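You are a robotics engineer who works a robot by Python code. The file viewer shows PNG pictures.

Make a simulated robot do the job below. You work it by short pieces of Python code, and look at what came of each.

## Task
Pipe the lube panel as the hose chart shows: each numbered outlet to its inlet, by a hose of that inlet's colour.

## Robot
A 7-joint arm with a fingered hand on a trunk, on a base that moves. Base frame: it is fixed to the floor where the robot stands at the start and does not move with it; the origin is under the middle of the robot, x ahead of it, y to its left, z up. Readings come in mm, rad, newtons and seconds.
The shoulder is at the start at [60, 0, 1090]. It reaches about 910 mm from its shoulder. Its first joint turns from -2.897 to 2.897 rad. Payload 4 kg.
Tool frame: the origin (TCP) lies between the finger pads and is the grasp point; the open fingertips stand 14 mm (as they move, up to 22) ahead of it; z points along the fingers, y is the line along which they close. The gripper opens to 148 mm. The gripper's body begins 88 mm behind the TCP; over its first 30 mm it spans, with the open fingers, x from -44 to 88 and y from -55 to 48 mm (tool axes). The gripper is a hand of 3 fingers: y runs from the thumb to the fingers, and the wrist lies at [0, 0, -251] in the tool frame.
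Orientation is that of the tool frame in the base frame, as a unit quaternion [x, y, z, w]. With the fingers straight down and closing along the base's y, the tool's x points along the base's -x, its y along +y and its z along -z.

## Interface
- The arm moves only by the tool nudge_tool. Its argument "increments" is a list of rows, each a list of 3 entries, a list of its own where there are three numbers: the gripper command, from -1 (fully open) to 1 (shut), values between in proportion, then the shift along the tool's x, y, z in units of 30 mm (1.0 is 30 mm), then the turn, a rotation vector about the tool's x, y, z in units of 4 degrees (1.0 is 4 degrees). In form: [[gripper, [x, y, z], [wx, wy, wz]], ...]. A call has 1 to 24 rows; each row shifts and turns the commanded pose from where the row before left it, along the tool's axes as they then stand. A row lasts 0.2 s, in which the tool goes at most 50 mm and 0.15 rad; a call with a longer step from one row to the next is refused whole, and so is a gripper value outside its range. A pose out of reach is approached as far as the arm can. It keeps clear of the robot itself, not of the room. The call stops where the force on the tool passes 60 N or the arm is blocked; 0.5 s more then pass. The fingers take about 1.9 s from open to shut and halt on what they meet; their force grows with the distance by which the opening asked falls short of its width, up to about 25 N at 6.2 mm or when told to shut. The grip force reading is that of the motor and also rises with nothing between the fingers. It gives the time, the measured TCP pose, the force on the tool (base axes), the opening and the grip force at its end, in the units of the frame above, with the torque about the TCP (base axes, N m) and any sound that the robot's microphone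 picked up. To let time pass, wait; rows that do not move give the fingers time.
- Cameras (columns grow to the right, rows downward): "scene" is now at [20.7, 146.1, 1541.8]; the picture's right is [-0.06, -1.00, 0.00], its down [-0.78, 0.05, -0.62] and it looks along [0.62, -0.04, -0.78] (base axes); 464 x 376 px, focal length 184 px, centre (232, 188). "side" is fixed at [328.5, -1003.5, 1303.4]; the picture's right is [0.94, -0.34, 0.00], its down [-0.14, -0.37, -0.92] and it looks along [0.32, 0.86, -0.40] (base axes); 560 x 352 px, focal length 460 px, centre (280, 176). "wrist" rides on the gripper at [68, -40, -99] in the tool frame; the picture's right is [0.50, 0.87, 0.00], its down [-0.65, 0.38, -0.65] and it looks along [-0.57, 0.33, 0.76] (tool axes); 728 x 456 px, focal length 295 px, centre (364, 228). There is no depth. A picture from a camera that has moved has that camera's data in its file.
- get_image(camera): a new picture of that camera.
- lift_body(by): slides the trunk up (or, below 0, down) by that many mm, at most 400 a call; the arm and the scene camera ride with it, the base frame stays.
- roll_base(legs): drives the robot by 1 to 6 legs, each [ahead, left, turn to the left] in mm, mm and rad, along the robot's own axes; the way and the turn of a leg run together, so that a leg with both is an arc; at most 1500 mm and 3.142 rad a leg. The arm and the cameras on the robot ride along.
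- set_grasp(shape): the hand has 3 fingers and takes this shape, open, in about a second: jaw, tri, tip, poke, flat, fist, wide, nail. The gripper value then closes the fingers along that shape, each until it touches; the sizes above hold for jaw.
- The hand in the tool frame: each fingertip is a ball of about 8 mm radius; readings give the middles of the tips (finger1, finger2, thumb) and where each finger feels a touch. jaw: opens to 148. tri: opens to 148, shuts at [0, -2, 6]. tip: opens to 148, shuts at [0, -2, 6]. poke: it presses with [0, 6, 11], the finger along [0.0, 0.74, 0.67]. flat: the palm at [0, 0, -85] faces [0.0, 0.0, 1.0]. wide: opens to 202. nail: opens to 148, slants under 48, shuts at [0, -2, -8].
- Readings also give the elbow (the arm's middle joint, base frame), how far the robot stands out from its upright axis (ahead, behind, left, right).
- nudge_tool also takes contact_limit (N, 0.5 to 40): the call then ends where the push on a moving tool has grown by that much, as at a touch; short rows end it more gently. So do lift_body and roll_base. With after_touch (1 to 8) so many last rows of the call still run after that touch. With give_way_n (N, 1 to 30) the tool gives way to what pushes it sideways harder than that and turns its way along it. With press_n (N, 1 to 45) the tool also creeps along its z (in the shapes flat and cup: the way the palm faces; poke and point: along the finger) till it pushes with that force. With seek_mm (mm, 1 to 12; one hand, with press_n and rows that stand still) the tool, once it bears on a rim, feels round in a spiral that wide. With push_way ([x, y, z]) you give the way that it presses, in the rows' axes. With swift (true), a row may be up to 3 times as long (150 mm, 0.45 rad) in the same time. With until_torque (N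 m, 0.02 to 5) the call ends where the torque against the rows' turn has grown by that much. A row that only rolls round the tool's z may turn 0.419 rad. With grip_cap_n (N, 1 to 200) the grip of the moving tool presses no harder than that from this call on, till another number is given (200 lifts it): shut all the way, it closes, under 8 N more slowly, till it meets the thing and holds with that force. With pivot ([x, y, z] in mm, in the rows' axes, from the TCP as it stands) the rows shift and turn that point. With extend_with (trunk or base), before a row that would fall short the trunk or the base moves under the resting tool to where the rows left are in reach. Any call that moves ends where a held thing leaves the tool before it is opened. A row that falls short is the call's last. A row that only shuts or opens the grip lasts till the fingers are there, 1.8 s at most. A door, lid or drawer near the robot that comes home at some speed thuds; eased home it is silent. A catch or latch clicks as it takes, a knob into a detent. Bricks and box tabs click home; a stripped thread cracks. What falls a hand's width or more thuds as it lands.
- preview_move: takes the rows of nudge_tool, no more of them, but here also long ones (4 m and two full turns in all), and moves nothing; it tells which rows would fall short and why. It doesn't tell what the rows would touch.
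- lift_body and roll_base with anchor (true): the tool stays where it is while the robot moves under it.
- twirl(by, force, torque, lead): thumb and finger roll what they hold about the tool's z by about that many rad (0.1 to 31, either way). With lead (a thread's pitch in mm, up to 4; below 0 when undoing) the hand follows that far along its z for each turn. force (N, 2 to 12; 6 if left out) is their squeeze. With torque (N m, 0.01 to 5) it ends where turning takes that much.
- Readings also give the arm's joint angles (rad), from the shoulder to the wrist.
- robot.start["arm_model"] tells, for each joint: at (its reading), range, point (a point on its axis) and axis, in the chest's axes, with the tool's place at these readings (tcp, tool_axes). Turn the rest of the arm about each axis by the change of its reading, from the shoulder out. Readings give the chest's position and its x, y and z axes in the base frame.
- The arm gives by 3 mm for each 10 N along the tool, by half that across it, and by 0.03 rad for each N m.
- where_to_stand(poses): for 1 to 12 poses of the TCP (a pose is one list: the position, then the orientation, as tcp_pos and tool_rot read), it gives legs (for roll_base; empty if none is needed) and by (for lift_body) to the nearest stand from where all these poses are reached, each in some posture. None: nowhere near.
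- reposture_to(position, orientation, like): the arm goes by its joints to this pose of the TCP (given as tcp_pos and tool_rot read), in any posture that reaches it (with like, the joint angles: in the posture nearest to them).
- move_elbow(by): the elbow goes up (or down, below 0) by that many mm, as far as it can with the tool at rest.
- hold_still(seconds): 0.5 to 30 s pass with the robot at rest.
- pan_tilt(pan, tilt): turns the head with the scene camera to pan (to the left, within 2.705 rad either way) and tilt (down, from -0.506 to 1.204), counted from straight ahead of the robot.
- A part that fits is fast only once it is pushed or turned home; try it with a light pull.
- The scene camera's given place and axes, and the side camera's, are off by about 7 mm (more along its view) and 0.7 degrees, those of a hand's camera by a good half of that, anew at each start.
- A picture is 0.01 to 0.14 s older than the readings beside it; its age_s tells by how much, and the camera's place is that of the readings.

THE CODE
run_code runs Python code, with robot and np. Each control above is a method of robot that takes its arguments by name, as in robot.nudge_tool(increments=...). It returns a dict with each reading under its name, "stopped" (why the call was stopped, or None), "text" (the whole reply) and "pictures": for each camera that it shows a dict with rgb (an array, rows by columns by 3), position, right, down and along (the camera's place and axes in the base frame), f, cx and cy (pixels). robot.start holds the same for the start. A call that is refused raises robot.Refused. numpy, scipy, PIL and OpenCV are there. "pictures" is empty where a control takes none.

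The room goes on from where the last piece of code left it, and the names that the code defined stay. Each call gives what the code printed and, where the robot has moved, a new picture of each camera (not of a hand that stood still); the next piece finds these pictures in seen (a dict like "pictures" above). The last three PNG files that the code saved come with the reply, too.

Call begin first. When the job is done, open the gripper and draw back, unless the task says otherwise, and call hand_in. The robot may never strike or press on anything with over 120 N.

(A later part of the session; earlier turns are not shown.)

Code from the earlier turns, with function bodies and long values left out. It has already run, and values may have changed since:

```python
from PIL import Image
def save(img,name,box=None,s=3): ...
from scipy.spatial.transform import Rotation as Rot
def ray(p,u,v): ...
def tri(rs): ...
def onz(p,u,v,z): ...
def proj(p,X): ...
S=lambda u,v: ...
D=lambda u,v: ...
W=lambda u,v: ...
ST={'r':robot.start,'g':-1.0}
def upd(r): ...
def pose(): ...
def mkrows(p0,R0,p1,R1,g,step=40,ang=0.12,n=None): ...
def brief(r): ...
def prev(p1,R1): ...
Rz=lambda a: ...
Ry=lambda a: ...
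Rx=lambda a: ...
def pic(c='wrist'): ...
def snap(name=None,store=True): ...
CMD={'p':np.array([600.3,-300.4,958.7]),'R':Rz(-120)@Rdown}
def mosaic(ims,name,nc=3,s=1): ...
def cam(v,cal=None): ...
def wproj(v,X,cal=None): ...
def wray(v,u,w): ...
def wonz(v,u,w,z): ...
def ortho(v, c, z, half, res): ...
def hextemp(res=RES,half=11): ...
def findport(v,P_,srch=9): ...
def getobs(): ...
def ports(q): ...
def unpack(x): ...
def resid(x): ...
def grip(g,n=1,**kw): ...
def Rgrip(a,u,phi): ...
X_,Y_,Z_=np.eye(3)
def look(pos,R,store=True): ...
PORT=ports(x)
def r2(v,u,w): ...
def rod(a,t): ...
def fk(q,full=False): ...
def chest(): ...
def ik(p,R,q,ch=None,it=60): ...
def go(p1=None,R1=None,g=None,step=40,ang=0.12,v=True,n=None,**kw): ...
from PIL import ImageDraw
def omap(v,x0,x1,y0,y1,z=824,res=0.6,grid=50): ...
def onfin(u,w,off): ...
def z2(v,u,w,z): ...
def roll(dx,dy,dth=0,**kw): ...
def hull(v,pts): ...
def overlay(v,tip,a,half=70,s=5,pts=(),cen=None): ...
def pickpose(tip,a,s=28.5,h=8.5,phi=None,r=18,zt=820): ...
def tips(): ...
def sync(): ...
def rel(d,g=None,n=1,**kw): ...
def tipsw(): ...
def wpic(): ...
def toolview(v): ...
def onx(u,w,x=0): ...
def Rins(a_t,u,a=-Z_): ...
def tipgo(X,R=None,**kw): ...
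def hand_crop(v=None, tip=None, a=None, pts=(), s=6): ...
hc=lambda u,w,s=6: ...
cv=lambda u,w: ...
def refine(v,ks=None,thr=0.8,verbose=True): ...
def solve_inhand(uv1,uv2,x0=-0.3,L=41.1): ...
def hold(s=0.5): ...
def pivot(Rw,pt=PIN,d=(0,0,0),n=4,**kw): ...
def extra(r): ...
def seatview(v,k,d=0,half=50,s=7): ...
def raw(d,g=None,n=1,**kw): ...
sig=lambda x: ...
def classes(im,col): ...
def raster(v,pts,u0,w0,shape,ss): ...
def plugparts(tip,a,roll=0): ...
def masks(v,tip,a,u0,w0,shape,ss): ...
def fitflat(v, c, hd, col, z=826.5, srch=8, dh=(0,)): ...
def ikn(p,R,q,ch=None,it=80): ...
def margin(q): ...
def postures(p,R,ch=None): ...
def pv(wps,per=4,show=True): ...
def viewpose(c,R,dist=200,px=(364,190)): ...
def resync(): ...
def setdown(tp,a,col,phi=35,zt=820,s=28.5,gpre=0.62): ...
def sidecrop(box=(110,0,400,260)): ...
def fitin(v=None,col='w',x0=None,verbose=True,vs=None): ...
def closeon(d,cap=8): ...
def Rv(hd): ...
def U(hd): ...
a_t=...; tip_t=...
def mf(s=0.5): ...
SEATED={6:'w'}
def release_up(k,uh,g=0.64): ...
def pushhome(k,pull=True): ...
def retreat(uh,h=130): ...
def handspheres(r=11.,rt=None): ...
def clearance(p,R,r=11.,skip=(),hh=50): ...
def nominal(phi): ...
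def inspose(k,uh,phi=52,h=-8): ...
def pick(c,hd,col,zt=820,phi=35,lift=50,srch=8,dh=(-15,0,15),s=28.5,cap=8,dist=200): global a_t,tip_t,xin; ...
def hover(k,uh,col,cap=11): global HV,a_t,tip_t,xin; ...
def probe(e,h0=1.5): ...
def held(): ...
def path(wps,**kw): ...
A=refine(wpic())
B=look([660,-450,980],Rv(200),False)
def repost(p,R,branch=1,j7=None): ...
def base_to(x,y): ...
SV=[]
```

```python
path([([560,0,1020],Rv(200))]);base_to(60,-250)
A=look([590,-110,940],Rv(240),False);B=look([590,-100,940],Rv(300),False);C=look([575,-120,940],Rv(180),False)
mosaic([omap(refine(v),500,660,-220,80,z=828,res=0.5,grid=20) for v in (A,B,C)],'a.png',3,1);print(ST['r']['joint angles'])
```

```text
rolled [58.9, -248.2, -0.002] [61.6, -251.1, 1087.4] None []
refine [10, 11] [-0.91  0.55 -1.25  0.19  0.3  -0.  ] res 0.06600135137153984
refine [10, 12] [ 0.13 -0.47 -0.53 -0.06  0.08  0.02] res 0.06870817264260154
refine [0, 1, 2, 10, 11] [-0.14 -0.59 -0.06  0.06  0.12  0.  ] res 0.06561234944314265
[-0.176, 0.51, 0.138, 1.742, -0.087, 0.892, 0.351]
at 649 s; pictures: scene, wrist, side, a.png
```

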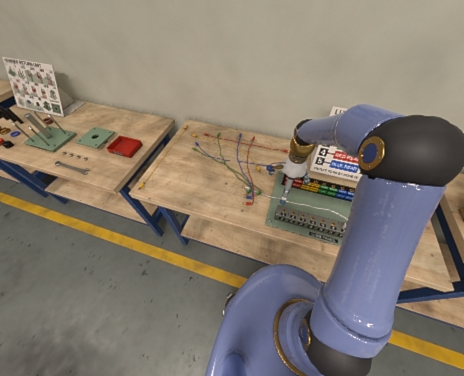

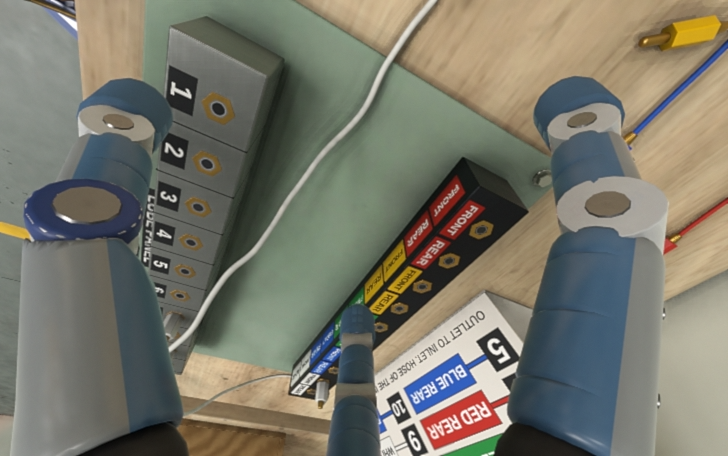

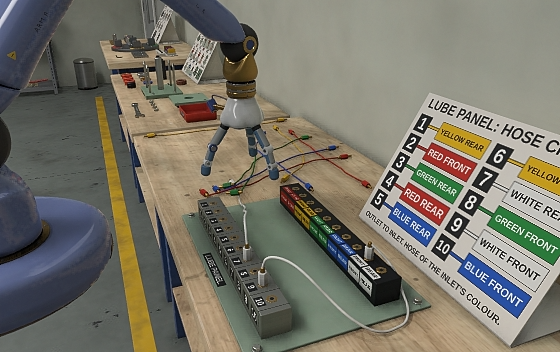

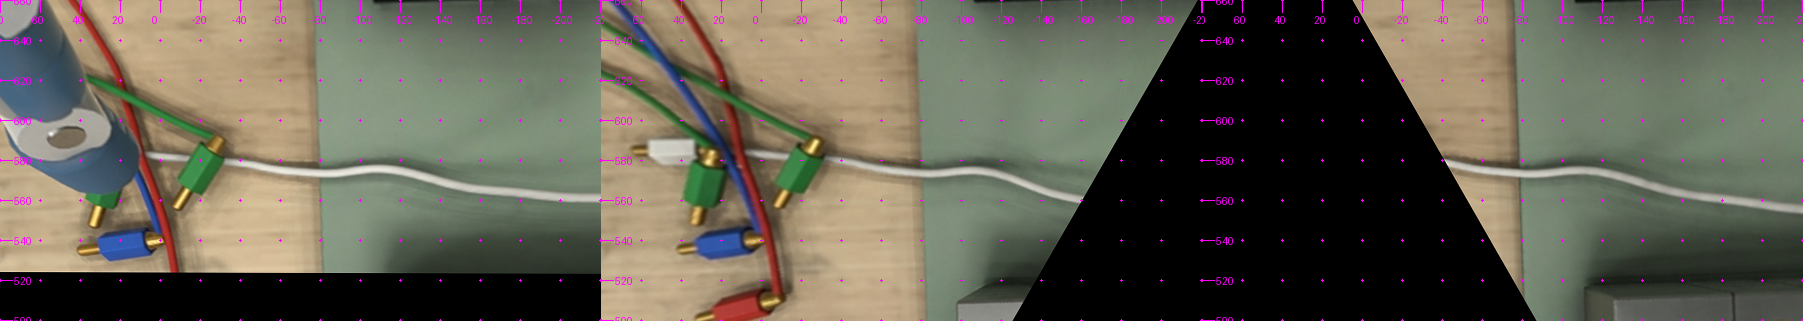

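```python
R=Rv(180)
path([([576,-104,880],R)],g=0.6);path([([576,-104,848],R)],step=10)
r=go([576,-104,834],R,step=2,contact_limit=3,v=False);hold();tips();print(tipsw());ims=[hand_crop(s=3)]
raw([0,0,-0.5]);grip(1,6,grip_cap_n=10);tips();ims.append(hand_crop(s=3))
raw([0,0,15],n=4);hold();tips();ims.append(hand_crop(s=3));mosaic(ims,'a.png',3)
```

```text
t 653.6 p [574.7, -105.0, 840.5] F [0.3, -0.5, 2.2] w 29.5 ff 0.0 stop stopped in row 6: the force on the tool changed by as much as was asked; the commanded pose now lies on the row's line, as far along as the tool got
   err [-1.3 -1.   6.5] [-0.08 -0.24  0.  ]
   >> touch: [[20.1, 8.8, 14.4], -, [0.0, -25.0, 14.4]]
   >> stopped in row 6: the force on the tool changed by as much as was asked; the commanded pose now lies on the row's line, as far along as the tool got
w 29.5 ff 0.0 tips [[19.3, 12.2, 6.5], [-20.5, 11.2, 5.9], [0.3, -23.5, 6.3]] touch [None, None, [0.2, -25.0, 14.8]] F [0.07, -0.04, 1.22]
[[ 586.93  -85.71  834.02]
 [ 585.92 -125.51  834.68]
 [ 551.23 -104.71  834.1 ]]
w 0.0 ff 9.7 tips [[8.2, 4.9, 8.4], [-8.4, 4.7, 7.6], [-0.4, -7.6, 8.4]] touch [[7.4, 3.1, 17.2], None, None] F [0.35, 0.41, 2.89]
w 0.0 ff 10.0 tips [[4.6, 3.9, 6.8], [-8.5, 5.2, 6.7], [-0.6, -7.0, 7.0]] touch None F [0.23, 0.52, -0.09]
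at 658 s; pictures: scene, wrist, side, a.png
```

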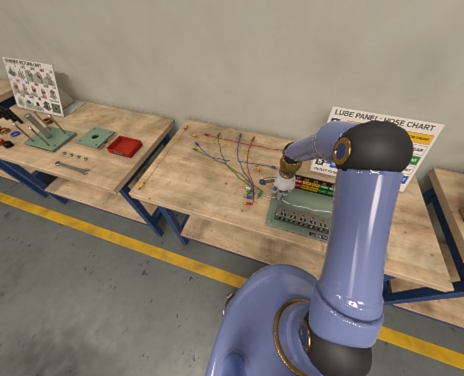

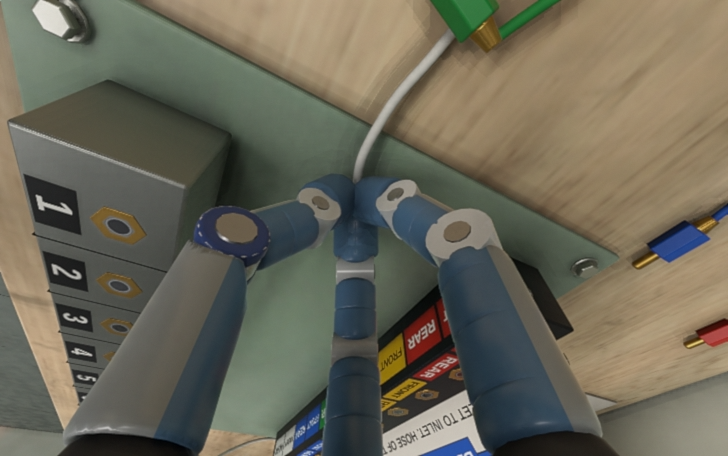

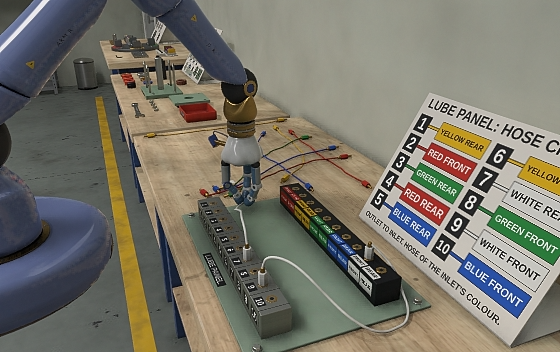

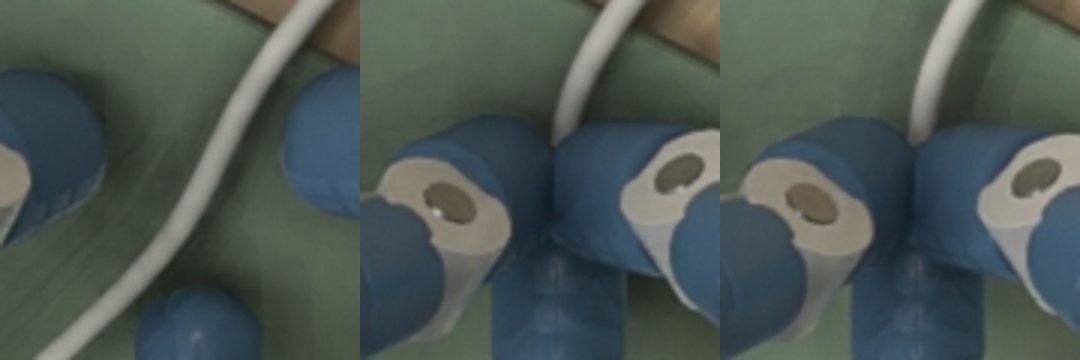

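```python
ims=[];ws=[]
for P_ in ([572,-85,890],[565,-60,930],[555,-45,970],[545,-45,1010]):
    path([(P_,R)],step=8);hold();ims.append(sidecrop((170,110,310,230)));ws.append(wpic()['rgb'][:300,150:600]);print(ST['r']['mean force'])
mosaic(ims,'a.png',4,3);mosaic(ws,'b.png',4,0.9)
```

```text
[-0.3, -0.39, -0.09]
[-1.13, -5.63, -0.7]
[-0.23, 0.56, -0.1]
[0.27, -0.08, 0.12]
at 671 s; pictures: scene, wrist, side, a.png, b.png
```

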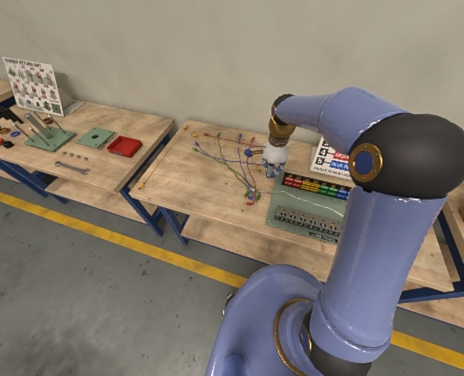

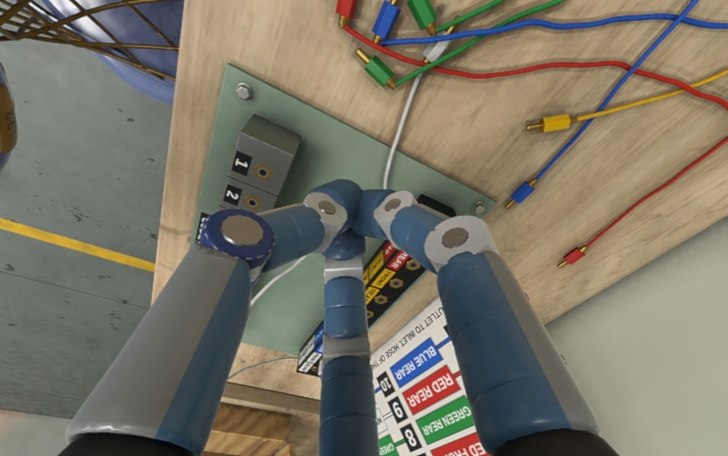

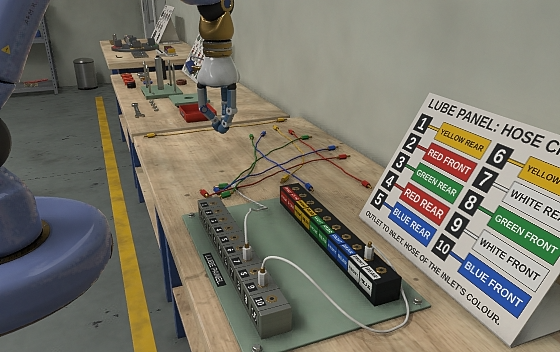

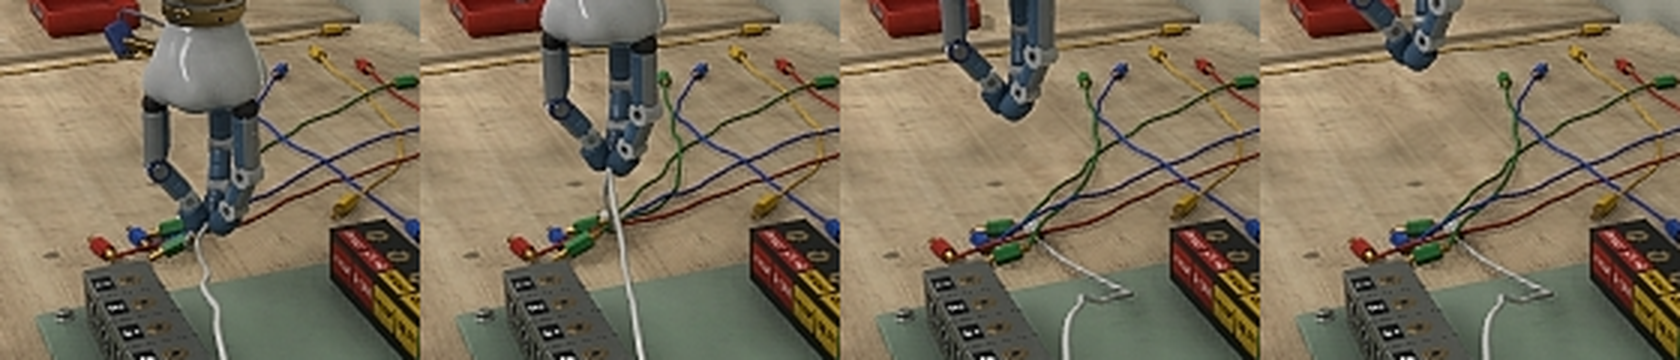

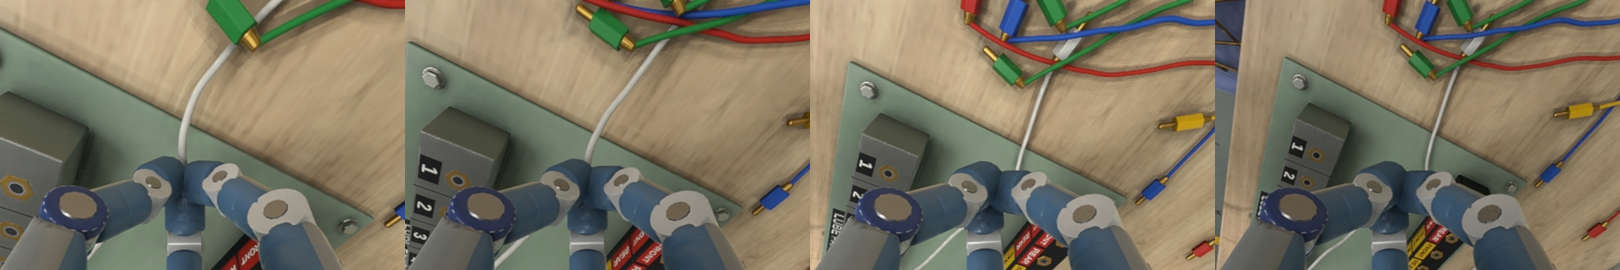

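```python
grip(-1,3)
A=look([590,-110,950],Rv(240),False);B=look([590,-90,950],Rv(300),False);C=look([560,-300,960],Rv(150),False)
mosaic([omap(refine(v),490,680,-220,80,z=828,res=0.5,grid=20) for v in (A,B)],'a.png',2,1)
save(seatview(refine(C),6,0,half=35,s=5),'b.png',None,1)
```

```text
refine [10, 11] [-0.02  0.13  0.08 -0.04 -0.02  0.07] res 0.04738293446948205
refine [10, 12] [-0.63 -1.    0.32 -0.14  0.03 -0.38] res 0.05470354395686173
refine [3, 4, 5, 13] [-0.1   0.2  -0.35  0.07 -0.04 -0.2 ] res 0.026345638659108772
at 685 s; pictures: scene, wrist, side, a.png, b.png
```

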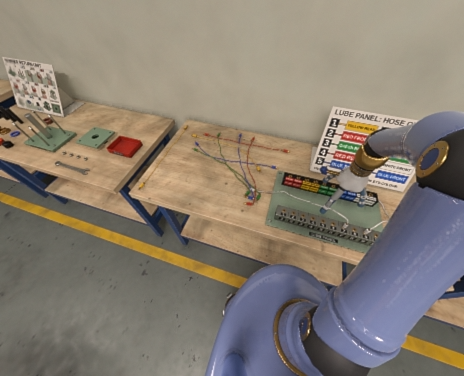

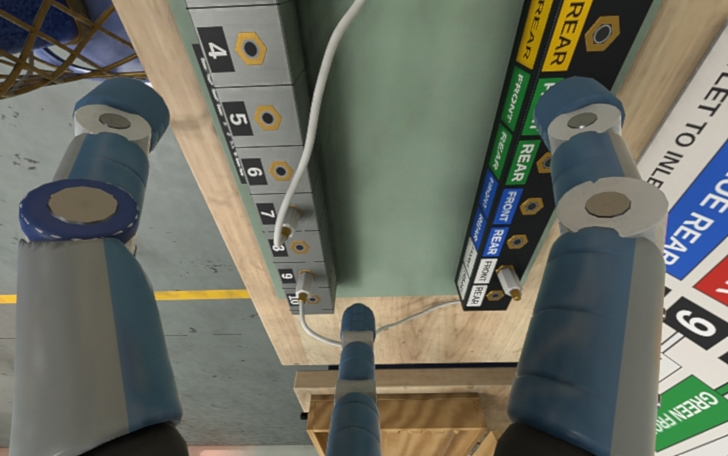

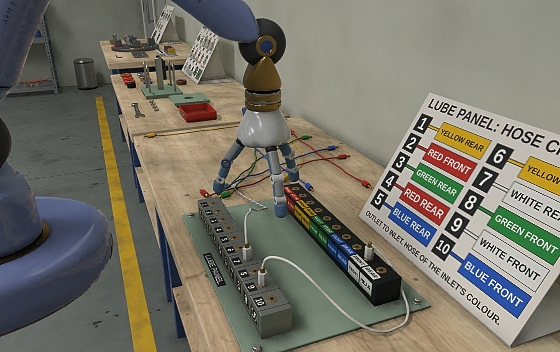

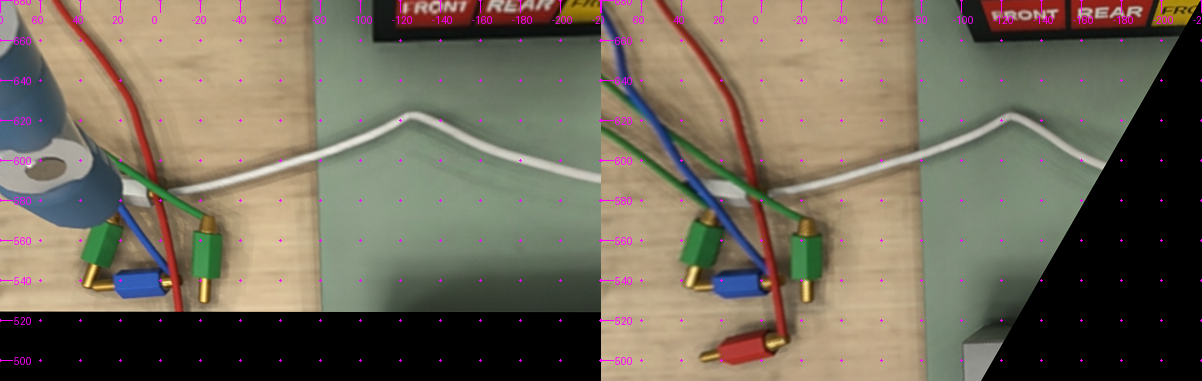

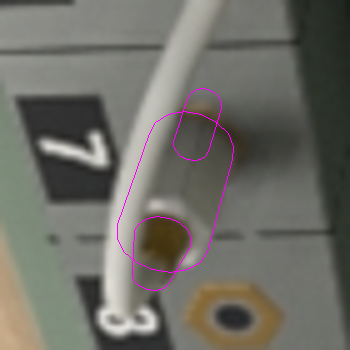

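```python
R=Rv(196)
path([([594,-50,950],R)],g=0.6);path([([594,-50,845],R)],step=20);resync()
r=go([594,-50,828],R,step=2,contact_limit=3,v=False);hold();tips();print(tipsw());hs=[hand_crop(s=3)]
raw([0,0,-0.5]);grip(1,6,grip_cap_n=12);tips();hs.append(hand_crop(s=3))
ims=[]
for P_ in ([592,-52,860],[590,-60,900],[590,-75,940],[590,-100,975]):
    path([(P_,R)],step=6);hold();ims.append(sidecrop((170,110,310,230)));print(ST['r']['mean force'])
mosaic(ims,'a.png',4,3)
```

```text
t 691.5 p [595.6, -49.7, 835.1] F [-0.1, -0.7, 1.2] w 30.1 ff 0.0 stop stopped in row 8: the force on the tool changed by as much as was asked; the commanded pose now lies on the row's line, as far along as the tool got
   err [1.6 0.3 7.1] [-0.09  0.07  0.1 ]
   >> touch: [-, [-18.0, 12.1, 15.0], -]
   >> stopped in row 8: the force on the tool changed by as much as was asked; the commanded pose now lies on the row's line, as far along as the tool got
w 30.1 ff 0.1 tips [[19.6, 11.0, 6.2], [-19.4, 11.5, 5.7], [0.5, -23.3, 5.4]] touch [None, [-17.4, 12.1, 14.7], None] F [0.36, -0.17, 1.51]
[[600.73 -27.83 828.76]
 [612.02 -65.16 829.3 ]
 [573.07 -55.69 829.64]]
w 0.0 ff 11.8 tips [[6.3, 4.0, 7.3], [-3.7, 5.5, 7.2], [-0.2, -5.7, 7.3]] touch [[5.0, 3.8, 15.6], None, None] F [0.43, 0.78, 3.18]
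[0.01, 0.56, -0.07]
[0.48, 0.41, -0.55]
[-0.07, 0.21, -0.35]
[0.13, 0.32, -0.17]
at 705 s; pictures: scene, wrist, side, a.png
```

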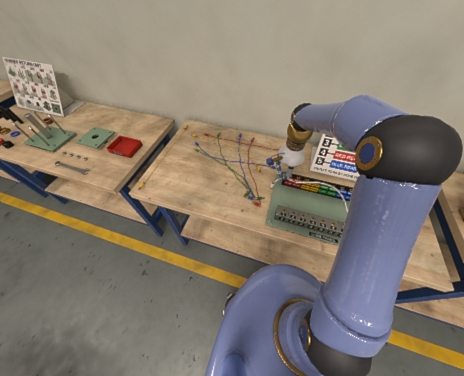

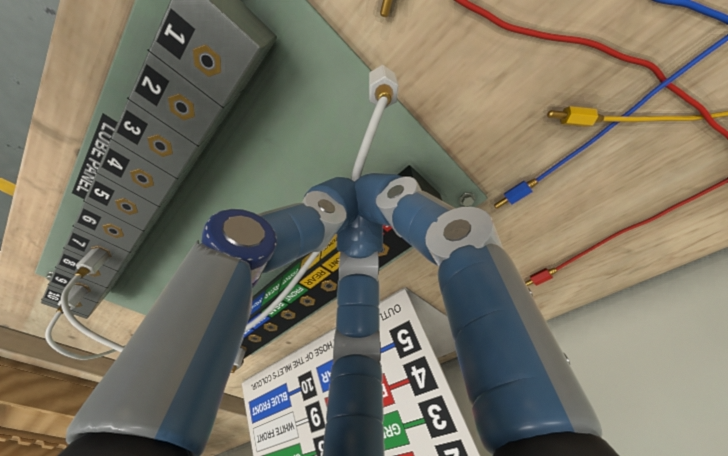

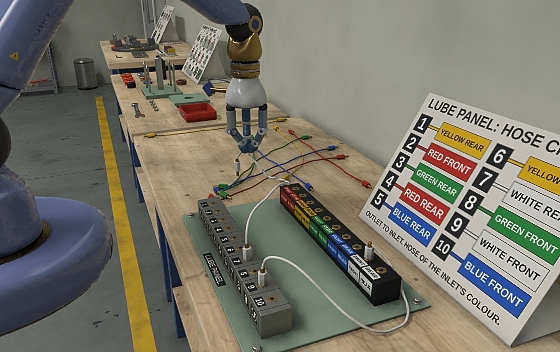

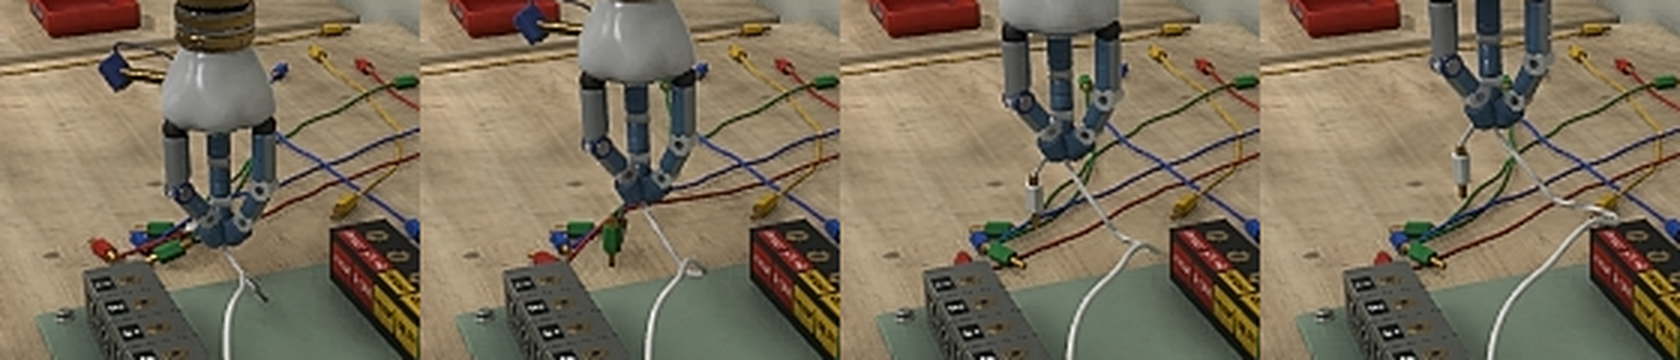

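```python
path([([595,-150,1040],R)],step=15);base_to(60,-420)
wps=[([610,-450,1060],Rv(118)),([620,-580,1030],Rv(40)),([650,-665,930],Rv(40)),([650,-665,905],Rv(40)),([605,-615,848],Rv(40))]
pv(wps);path(wps[:3],step=15,ang=0.1);hold(1);ims=[sidecrop((200,150,480,352))]
path(wps[3:],step=6);hold();ims.append(sidecrop((200,150,480,352)));print(ST['r']['mean force']);mosaic(ims,'a.png',2,2)
```

```text
rolled [63.9, -423.6, -0.006] [61.9, -421.7, 1089.1] None []
PV: every row is in reach
fingertips at the last pose, as now bent (base frame): [[608.0, -621.0, 842.0], [602.0, -616.0, 843.0], [609.0, -612.0, 842.0]]
[-0.15, -0.06, 0.3]
at 727 s; pictures: scene, wrist, side, a.png
```

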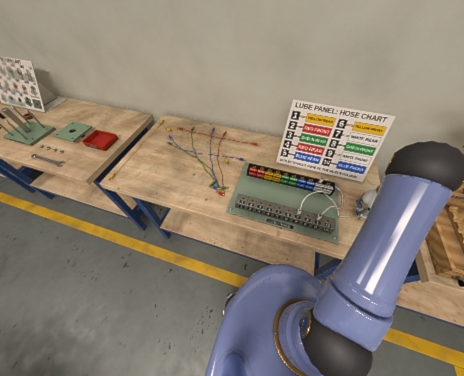

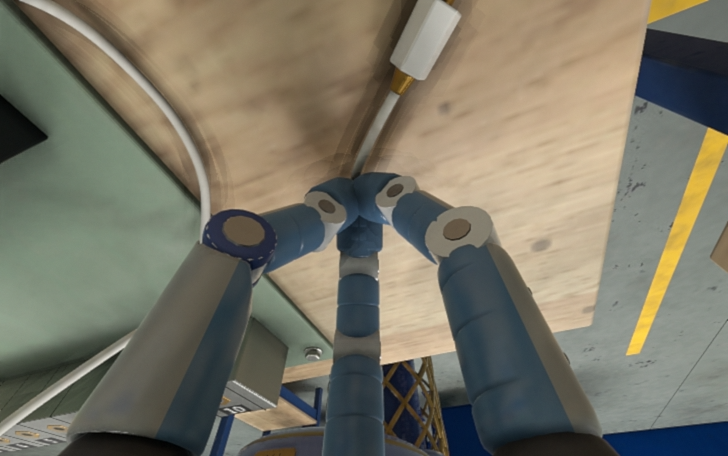

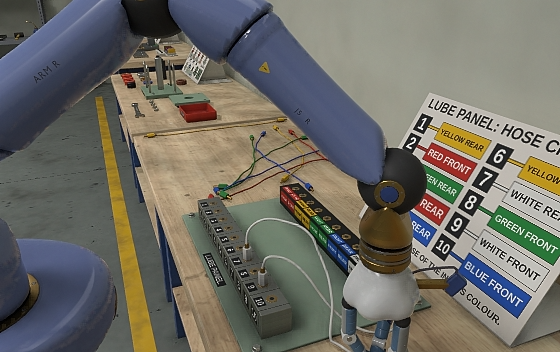

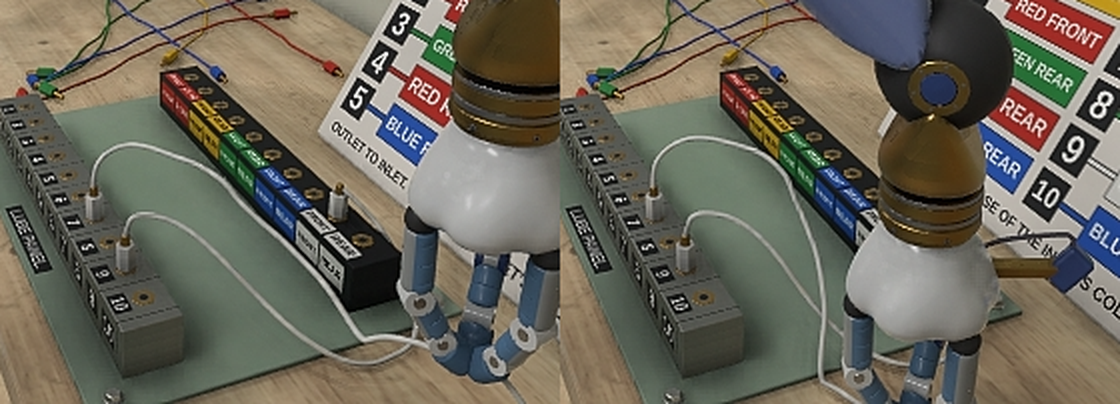

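```python
raw([0,0,-8],n=2);grip(0.5,4);path([(CMD['p']+[0,0,90],CMD['R'])],step=15);grip(-0.3,2);hold();v=wpic()
tp,a,q=fitflat(v,(640,-668),-65,'w',srch=20,dh=(-20,0,20));save(overlay(v,tp,a,half=45,s=4),'a.png',None,1)
def handspheres(r=11.,rt=None):
    out=[]
    for az,rr in ((30,r),(150,r),(270,r if r>12 else 7)):
        e=np.array([np.cos(np.radians(az)),np.sin(np.radians(az)),0]);dz=-3 if rr<8 else 0
        ch=[(rr,5+dz,8),(rr+17,-10+dz,9),(45+0.55*(rr-14),-41,11),(34,-88,12)]
        for (r0,z0,s0),(r1,z1,s1) in zip(ch,ch[1:]):
            for t in np.linspace(0,1,5)[:-1]: out.append((e*(r0+(r1-r0)*t)+Z_*(z0+(z1-z0)*t),s0+(s1-s0)*t,'f%d'%az))
    for az in range(0,360,30): out.append((np.array([33*np.cos(np.radians(az)),33*np.sin(np.radians(az)),-103]),15,'body'))
    for z,s in((-130,42),(-170,42),(-210,45),(-251,55)): out.append((np.array([0,0,z]),s,'arm'))
    out.append((np.array([73,-42,-105]),21,'cam'))
    return out
def leans(k,us=range(105,256,15),phi=50):
    for uh in us:
        p,R=inspose(k,uh,phi);c1=[c for c in clearance(p,R) if not(c[0]=='f270' and c[1] in('ib','ob'))][0];c2=[c for c in clearance(p+[0,0,2],R,20) if not(c[0]=='f270' and c[1] in('ib','ob'))][0]
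        print(uh,'held',c1,'open',c2,'tripod',clearance(PORT[k]+[0,0,26],Rv(uh),20)[0])
leans(19)
```

```text
fit w centre [ 660.15 -665.24] hd -56.3 q -0.39
105 held ('f270', 18, -7.9) open ('f270', 18, -7.6) tripod ('f270', 18, -2.7)
120 held ('f270', 18, 1.6) open ('f270', 18, 1.9) tripod ('f270', 18, 4.1)
135 held ('f30', 18, 5.7) open ('f270', 18, 10.1) tripod ('f270', 18, 10.5)
150 held ('f30', 18, 1.8) open ('f30', 18, 4.7) tripod ('f150', 'ib', 13.0)
165 held ('f30', 18, 0.9) open ('f30', 18, 0.2) tripod ('f30', 18, 12.1)
180 held ('f30', 18, 4.4) open ('f30', 18, 0.6) tripod ('f30', 18, 5.7)
195 held ('f30', 18, 10.2) open ('f30', 18, 5.5) tripod ('f30', 18, -0.7)
210 held ('f30', 'ib', 12.8) open ('f30', 18, 9.5) tripod ('f30', 18, -6.9)
225 held ('f30', 'ib', 12.8) open ('f30', 18, 13.4) tripod ('f30', 18, -2.7)
240 held ('f30', 'ib', 12.8) open ('f30', 18, 17.8) tripod ('f30', 18, 4.1)
255 held ('f30', 'ib', 12.8) open ('f30', 'ib', 18.3) tripod ('f30', 18, 10.5)
at 732 s; pictures: scene, wrist, side, a.png
```

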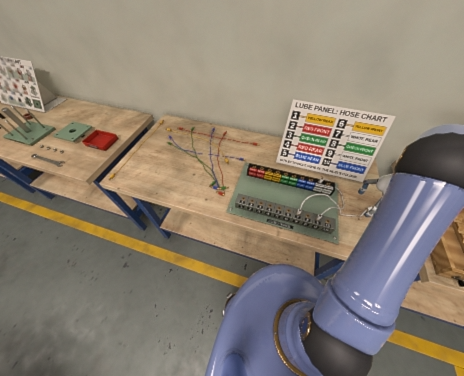

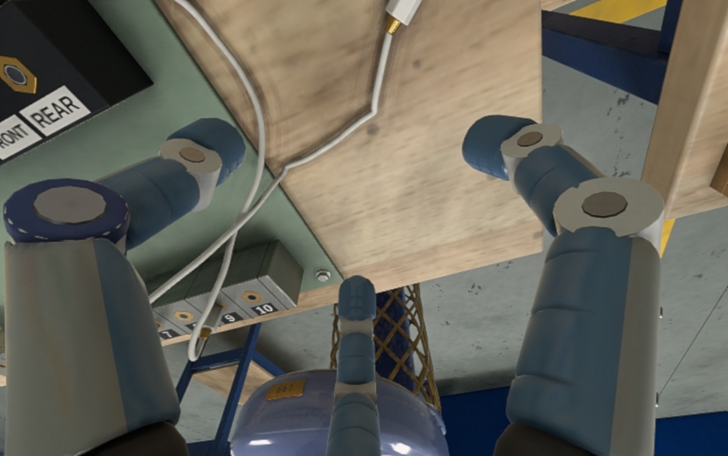

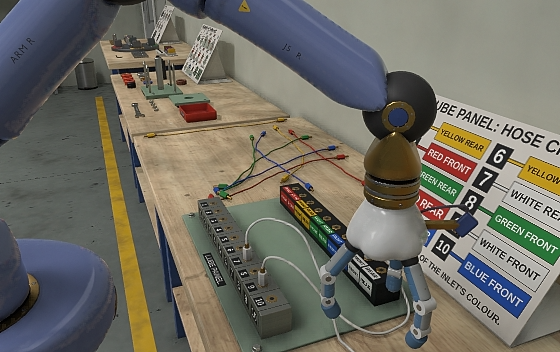

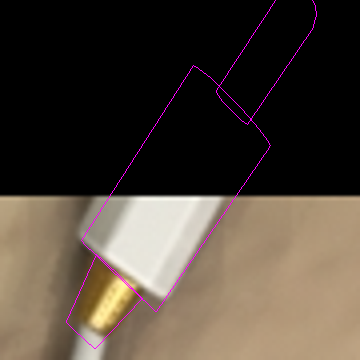

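```python
path([([580,-590,1030],Rv(40)),([570,-580,1040],Rv(170)),([590,-590,1040],Rv(300))],ang=0.14)
p,R=pickpose(np.array([660,-665,826.5])+24*U(-60),U(-60),phi=35);print(clearance(p,R,20))
r=pv([(viewpose([660,-665,826.5],R,200)+[0,0,50],R),(p,R),([650,-620,980],Rv(-60)),([660,-560,1000],Rv(-140)),([690,-500,1000],Rv(135)),inspose(19,135),(PORT[19]+[0,0,25],Rv(140))],per=3)
if 'every row' in r['text']: pick((660,-665),-60,'w',srch=16)
```

```text
[('arm', 8, 44.7), ('arm', 'ob', 54.8), ('body', 'ib', 59.4)]
PV: every row is in reach
fingertips at the last pose, as now bent (base frame): [[752.0, -455.0, 890.0], [690.0, -530.0, 890.0], [656.0, -439.0, 890.0]]
fit w centre [ 662.23 -665.23] hd -49.4 q 0.61
fit w centre [ 661.26 -665.43] hd -49.6 q 0.44
t 750.4 p [660.0, -661.2, 840.3] F [0.1, -1.2, 2.7] w 28.2 ff 0.1 stop stopped in row 8: the force on the tool changed by as much as was asked; the commanded pose now lies on the row's line, as far along as the tool got
   err [0.44 0.92 4.99] [ 0.   -0.12  0.28]
   >> touch: [[22.0, 17.4, 11.4], [-22.1, 16.4, 11.0], -]
   >> stopped in row 8: the force on the tool changed by as much as was asked; the commanded pose now lies on the row's line, as far along as the tool got
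w 28.0 ff 0.0 tips [[19.2, 10.3, 5.8], [-19.0, 11.6, 5.6], [-0.4, -21.5, 6.6]] touch [[21.6, 17.7, 10.7], [-21.8, 17.2, 10.9], None] F [0.1, 0.0, 2.19]
finger z [828.85 827.87]
dz -0.09068057289732678
fit w centre [ 660.72 -663.96] hd -49.7 q 0.68
correction [-1.84  0.27  0.  ] along/lat -1.3947347443987717 -1.227789075106981 dh -0.4721281961228144
w 15.5 ff 8.3 tips [[12.0, 2.7, 4.5], [-12.9, 2.4, 4.2], [0.4, -9.0, 3.3]] touch [[7.1, 5.4, 6.2], [-8.4, 4.7, 5.4], [-0.3, -3.6, 6.5]] F [-0.29, 0.83, 1.28]
   z [828.49 828.95 838.79]
w 13.9 ff 8.4 tips [[10.5, 3.1, 3.6], [-11.1, 3.1, 2.2], [0.0, -8.8, 3.5]] touch [[5.9, 5.3, 5.5], [-5.2, 5.6, 6.4], None] F [-0.3, 0.09, 0.06]
inhand mid [-0.47  6.82  8.13] phi 37.9 yaw -1.0 tip [-0.97 -9.76 29.44] score 73
at 776 s; pictures: scene, wrist, side, a.png
```

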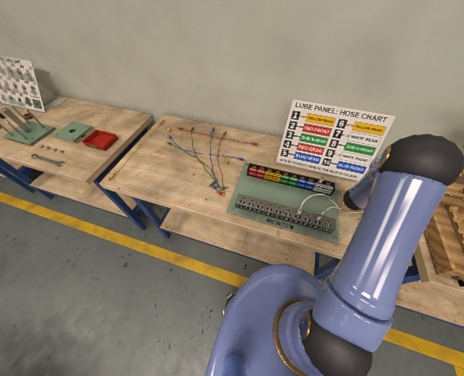

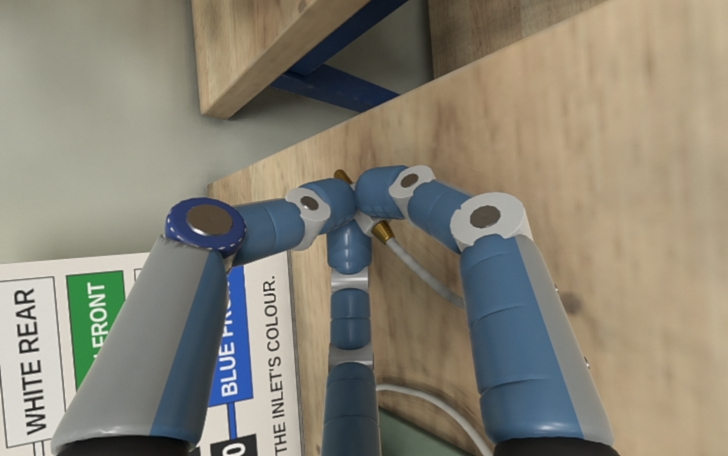

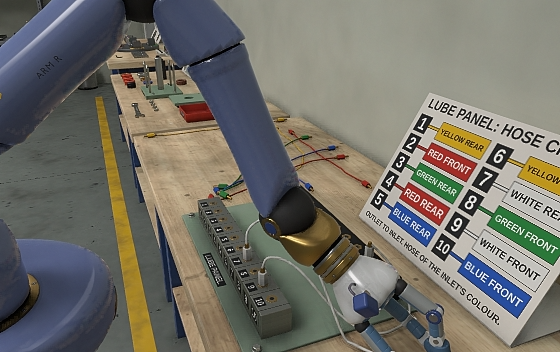

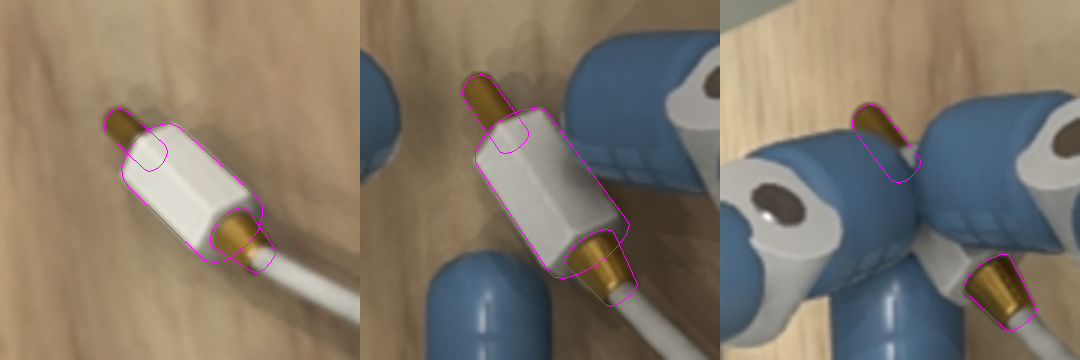

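```python
path([([670,-640,930],Rv(-55)),([680,-610,940],Rv(-140)),([700,-570,950],Rv(135))],ang=0.12)
e,ims=hover(19,135,'w');mosaic(ims,'a.png',2)
```

```text
inhand mid [-0.31  6.63 11.15] phi 46.8 yaw -2.0 tip [ -1.25 -13.04  29.62] score 48
clear [('f270', 'ib', 4.2), ('f30', 18, 6.2), ('f270', 18, 10.4)]
no ports
inhand mid [-0.36  6.74 11.52] phi 47.7 yaw -1.8 tip [ -1.19 -13.23  29.68] score 49
  tip-port [-0.36 -0.43 10.46] axis [-0.01  0.01 -1.  ]
w 8.0 ff 10.7 tips [[10.3, 2.5, 3.3], [-10.1, 2.6, 4.5], [-0.6, -5.7, 3.0]] touch [[4.9, 1.1, 5.9], [-5.0, 4.2, 8.1], None] F [0.0, 0.25, 0.08]
at 793 s; pictures: scene, wrist, side, a.png
```

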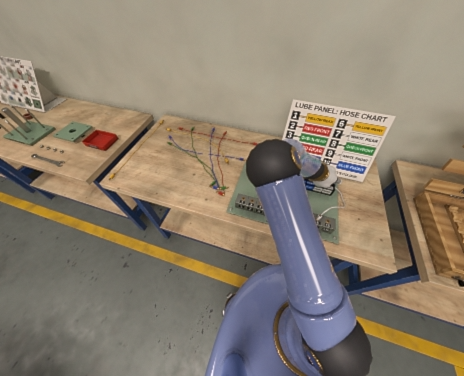

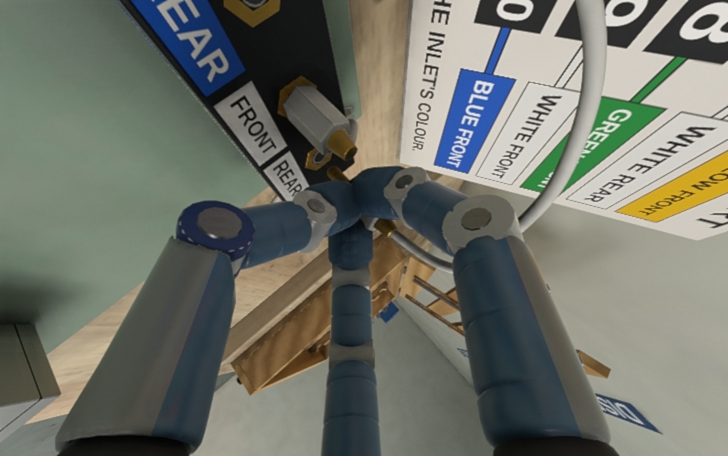

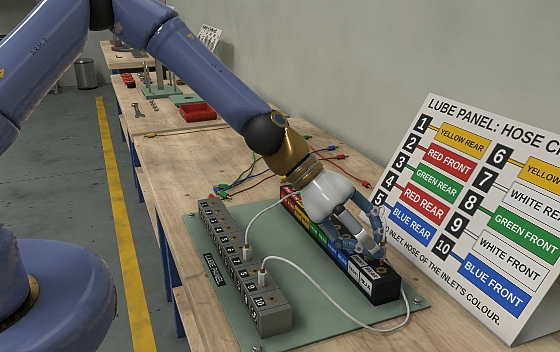

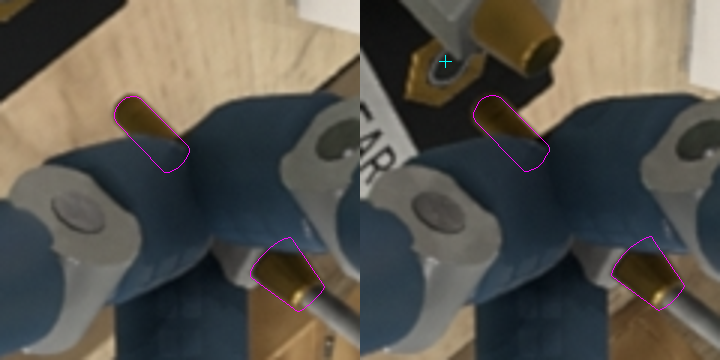

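```python
v=HV
im=ortho(v,PORT[19],PORT[19][2],14,0.05);I=Image.fromarray(im);d=ImageDraw.Draw(I);n=im.shape[0]//2
for r_ in (3.2,4.4,8): d.ellipse([n-r_*20,n-r_*20,n+r_*20,n+r_*20],outline=(255,0,255))
im2=ortho(v,PORT[17],PORT[17][2],14,0.05);I2=Image.fromarray(im2);d=ImageDraw.Draw(I2)
for r_ in (3.2,4.4,8): d.ellipse([n-r_*20,n-r_*20,n+r_*20,n+r_*20],outline=(255,0,255))
mosaic([np.array(I),np.array(I2)],'a.png',2);print(findport(v,PORT[19],7))
```

```text
(array([ 699.17, -476.17,  870.17]), 0.5585945844650269)
at 793 s; pictures: a.png
```

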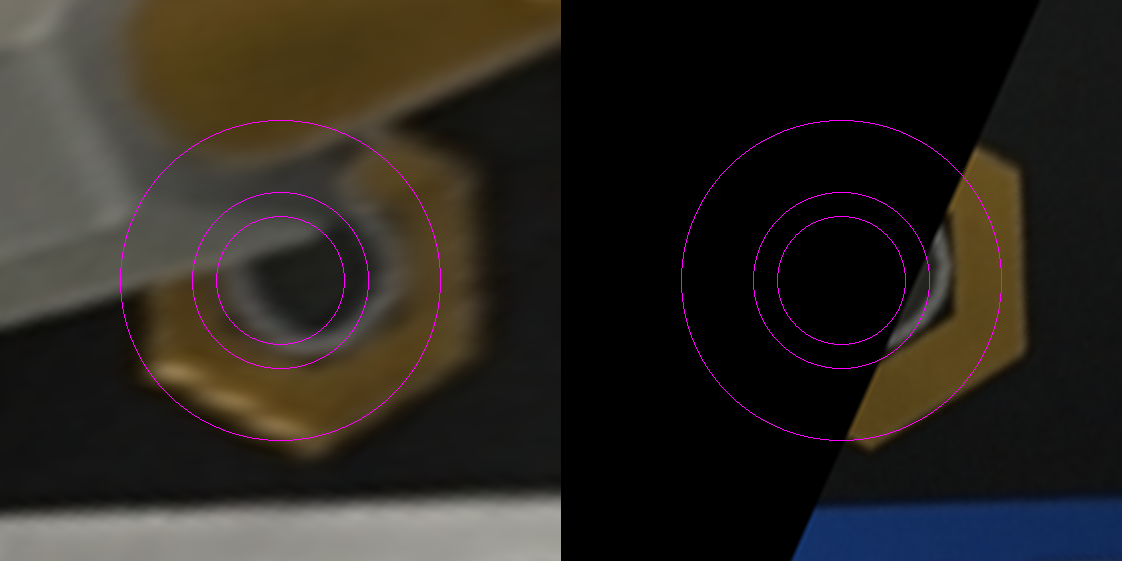

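```python
e=e-np.array([0.5,-1.6,0])
ok,h,F=probe(e);ims=[hand_crop(None,tip_t,a_t,s=3)]
if ok:
    release_up(19,140);ok,im2=pushhome(19);ims+=im2
mosaic(ims,'a.png',3)
```

```text
BLOCKED [(0.5, np.float64(-0.1)), (-0.5, np.float64(0.1)), (-1.5, np.float64(-0.2)), (-2.5, np.float64(1.2)), (-3.5, np.float64(2.4)), (-4.5, np.float64(3.1)), (-5.5, np.float64(4.4))] [-0.38  0.01  4.37]
at 802 s; pictures: scene, wrist, side, a.png
```

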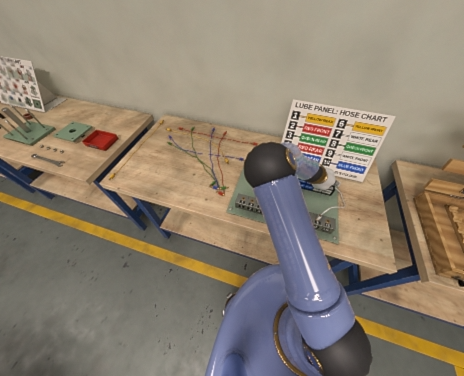

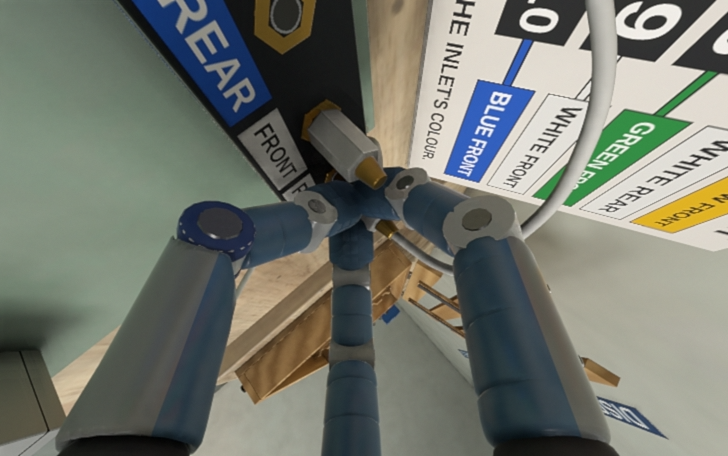

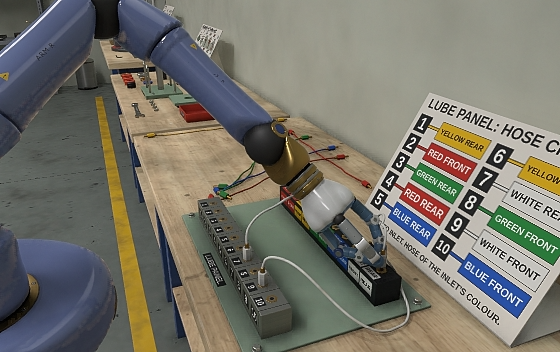

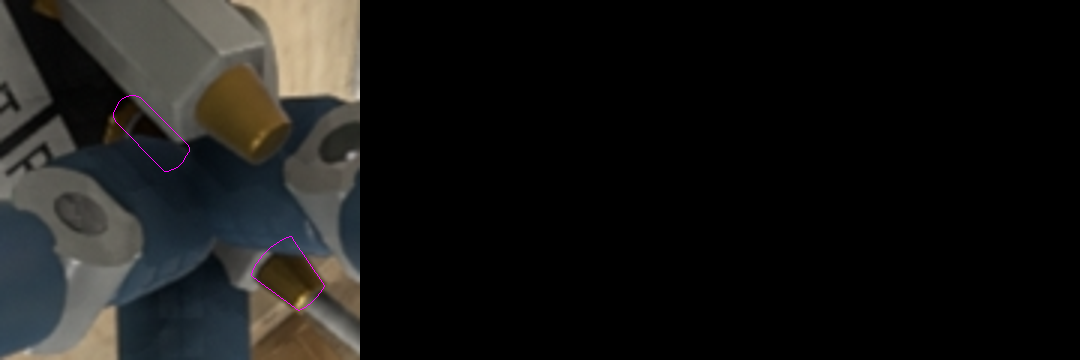

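```python
def sidezoom(X,half=30,s=8):
    sp=pic('side');u=proj(sp,X).astype(int)
    return np.array(Image.fromarray(sp['rgb']).crop((u[0]-half,u[1]-half,u[0]+half,u[1]+half)).resize((2*half*s,)*2,Image.BICUBIC))
v=wpic();im=np.array(Image.fromarray(v['rgb']).crop((315,155,375,215)).resize((480,480),Image.BICUBIC));im=(255*(im/255.)**0.6).astype(np.uint8)
mosaic([im,sidezoom(PORT[19]+[0,0,12])],'a.png',2);tips()
```

```text
w 7.7 ff 11.0 tips [[10.3, 2.5, 3.3], [-10.1, 2.6, 4.5], [0.6, -5.7, 3.4]] touch [[4.8, 1.7, 7.0], [-4.4, 5.1, 8.5], None] F [-0.23, 0.03, 4.3]
at 802 s; pictures: a.png
```

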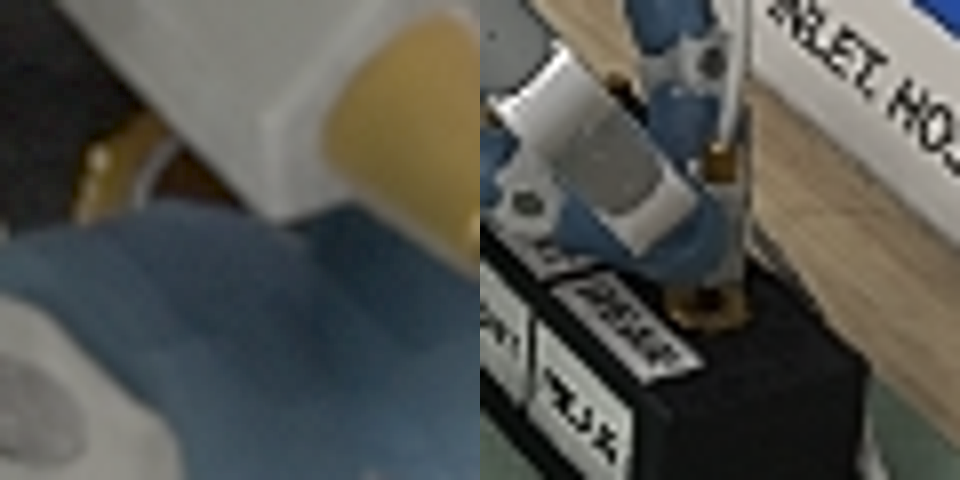

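```python
grip(1,2,grip_cap_n=16);ims=[]
for i in range(5):
    r=raw([0,0,-1.3]);h-=1.3;F=mf();print('  h %.1f'%h,F,pose()[0],ST['r'].get('touch'),extra(r));ims.append(hand_crop(None,tip_t,a_t,s=2))
    if F[2]>7 or r['stopped']:break
mosaic(ims,'a.png',5);save(sidezoom(PORT[19]+[0,0,12]),'b.png',None,1)
```

```text
h -6.8 [-0.16  0.43  2.24] [ 690.6 -468.2  893. ] [[5.6, 3.0, 7.0], [-5.1, 4.5, 9.2], None] []
  h -8.1 [-0.22 -0.27  2.74] [ 690.6 -468.2  892.5] [[4.1, 3.1, 7.1], [-5.0, 3.7, 9.1], None] []
  h -9.4 [-0.8  -0.27  4.06] [ 691.2 -467.1  891.3] [[6.0, 3.3, 7.5], [-4.0, 5.0, 9.3], None] []
  h -10.7 [-0.37  0.34  5.55] [ 691.6 -467.   890.9] [[4.4, 4.1, 6.4], [-5.2, 5.6, 9.5], None] []
  h -12.0 [-0.75  0.36  7.33] [ 690.2 -465.8  890.9] [[4.8, 3.0, 6.7], [-5.6, 5.7, 9.0], None] []
at 808 s; pictures: scene, wrist, side, a.png, b.png
```

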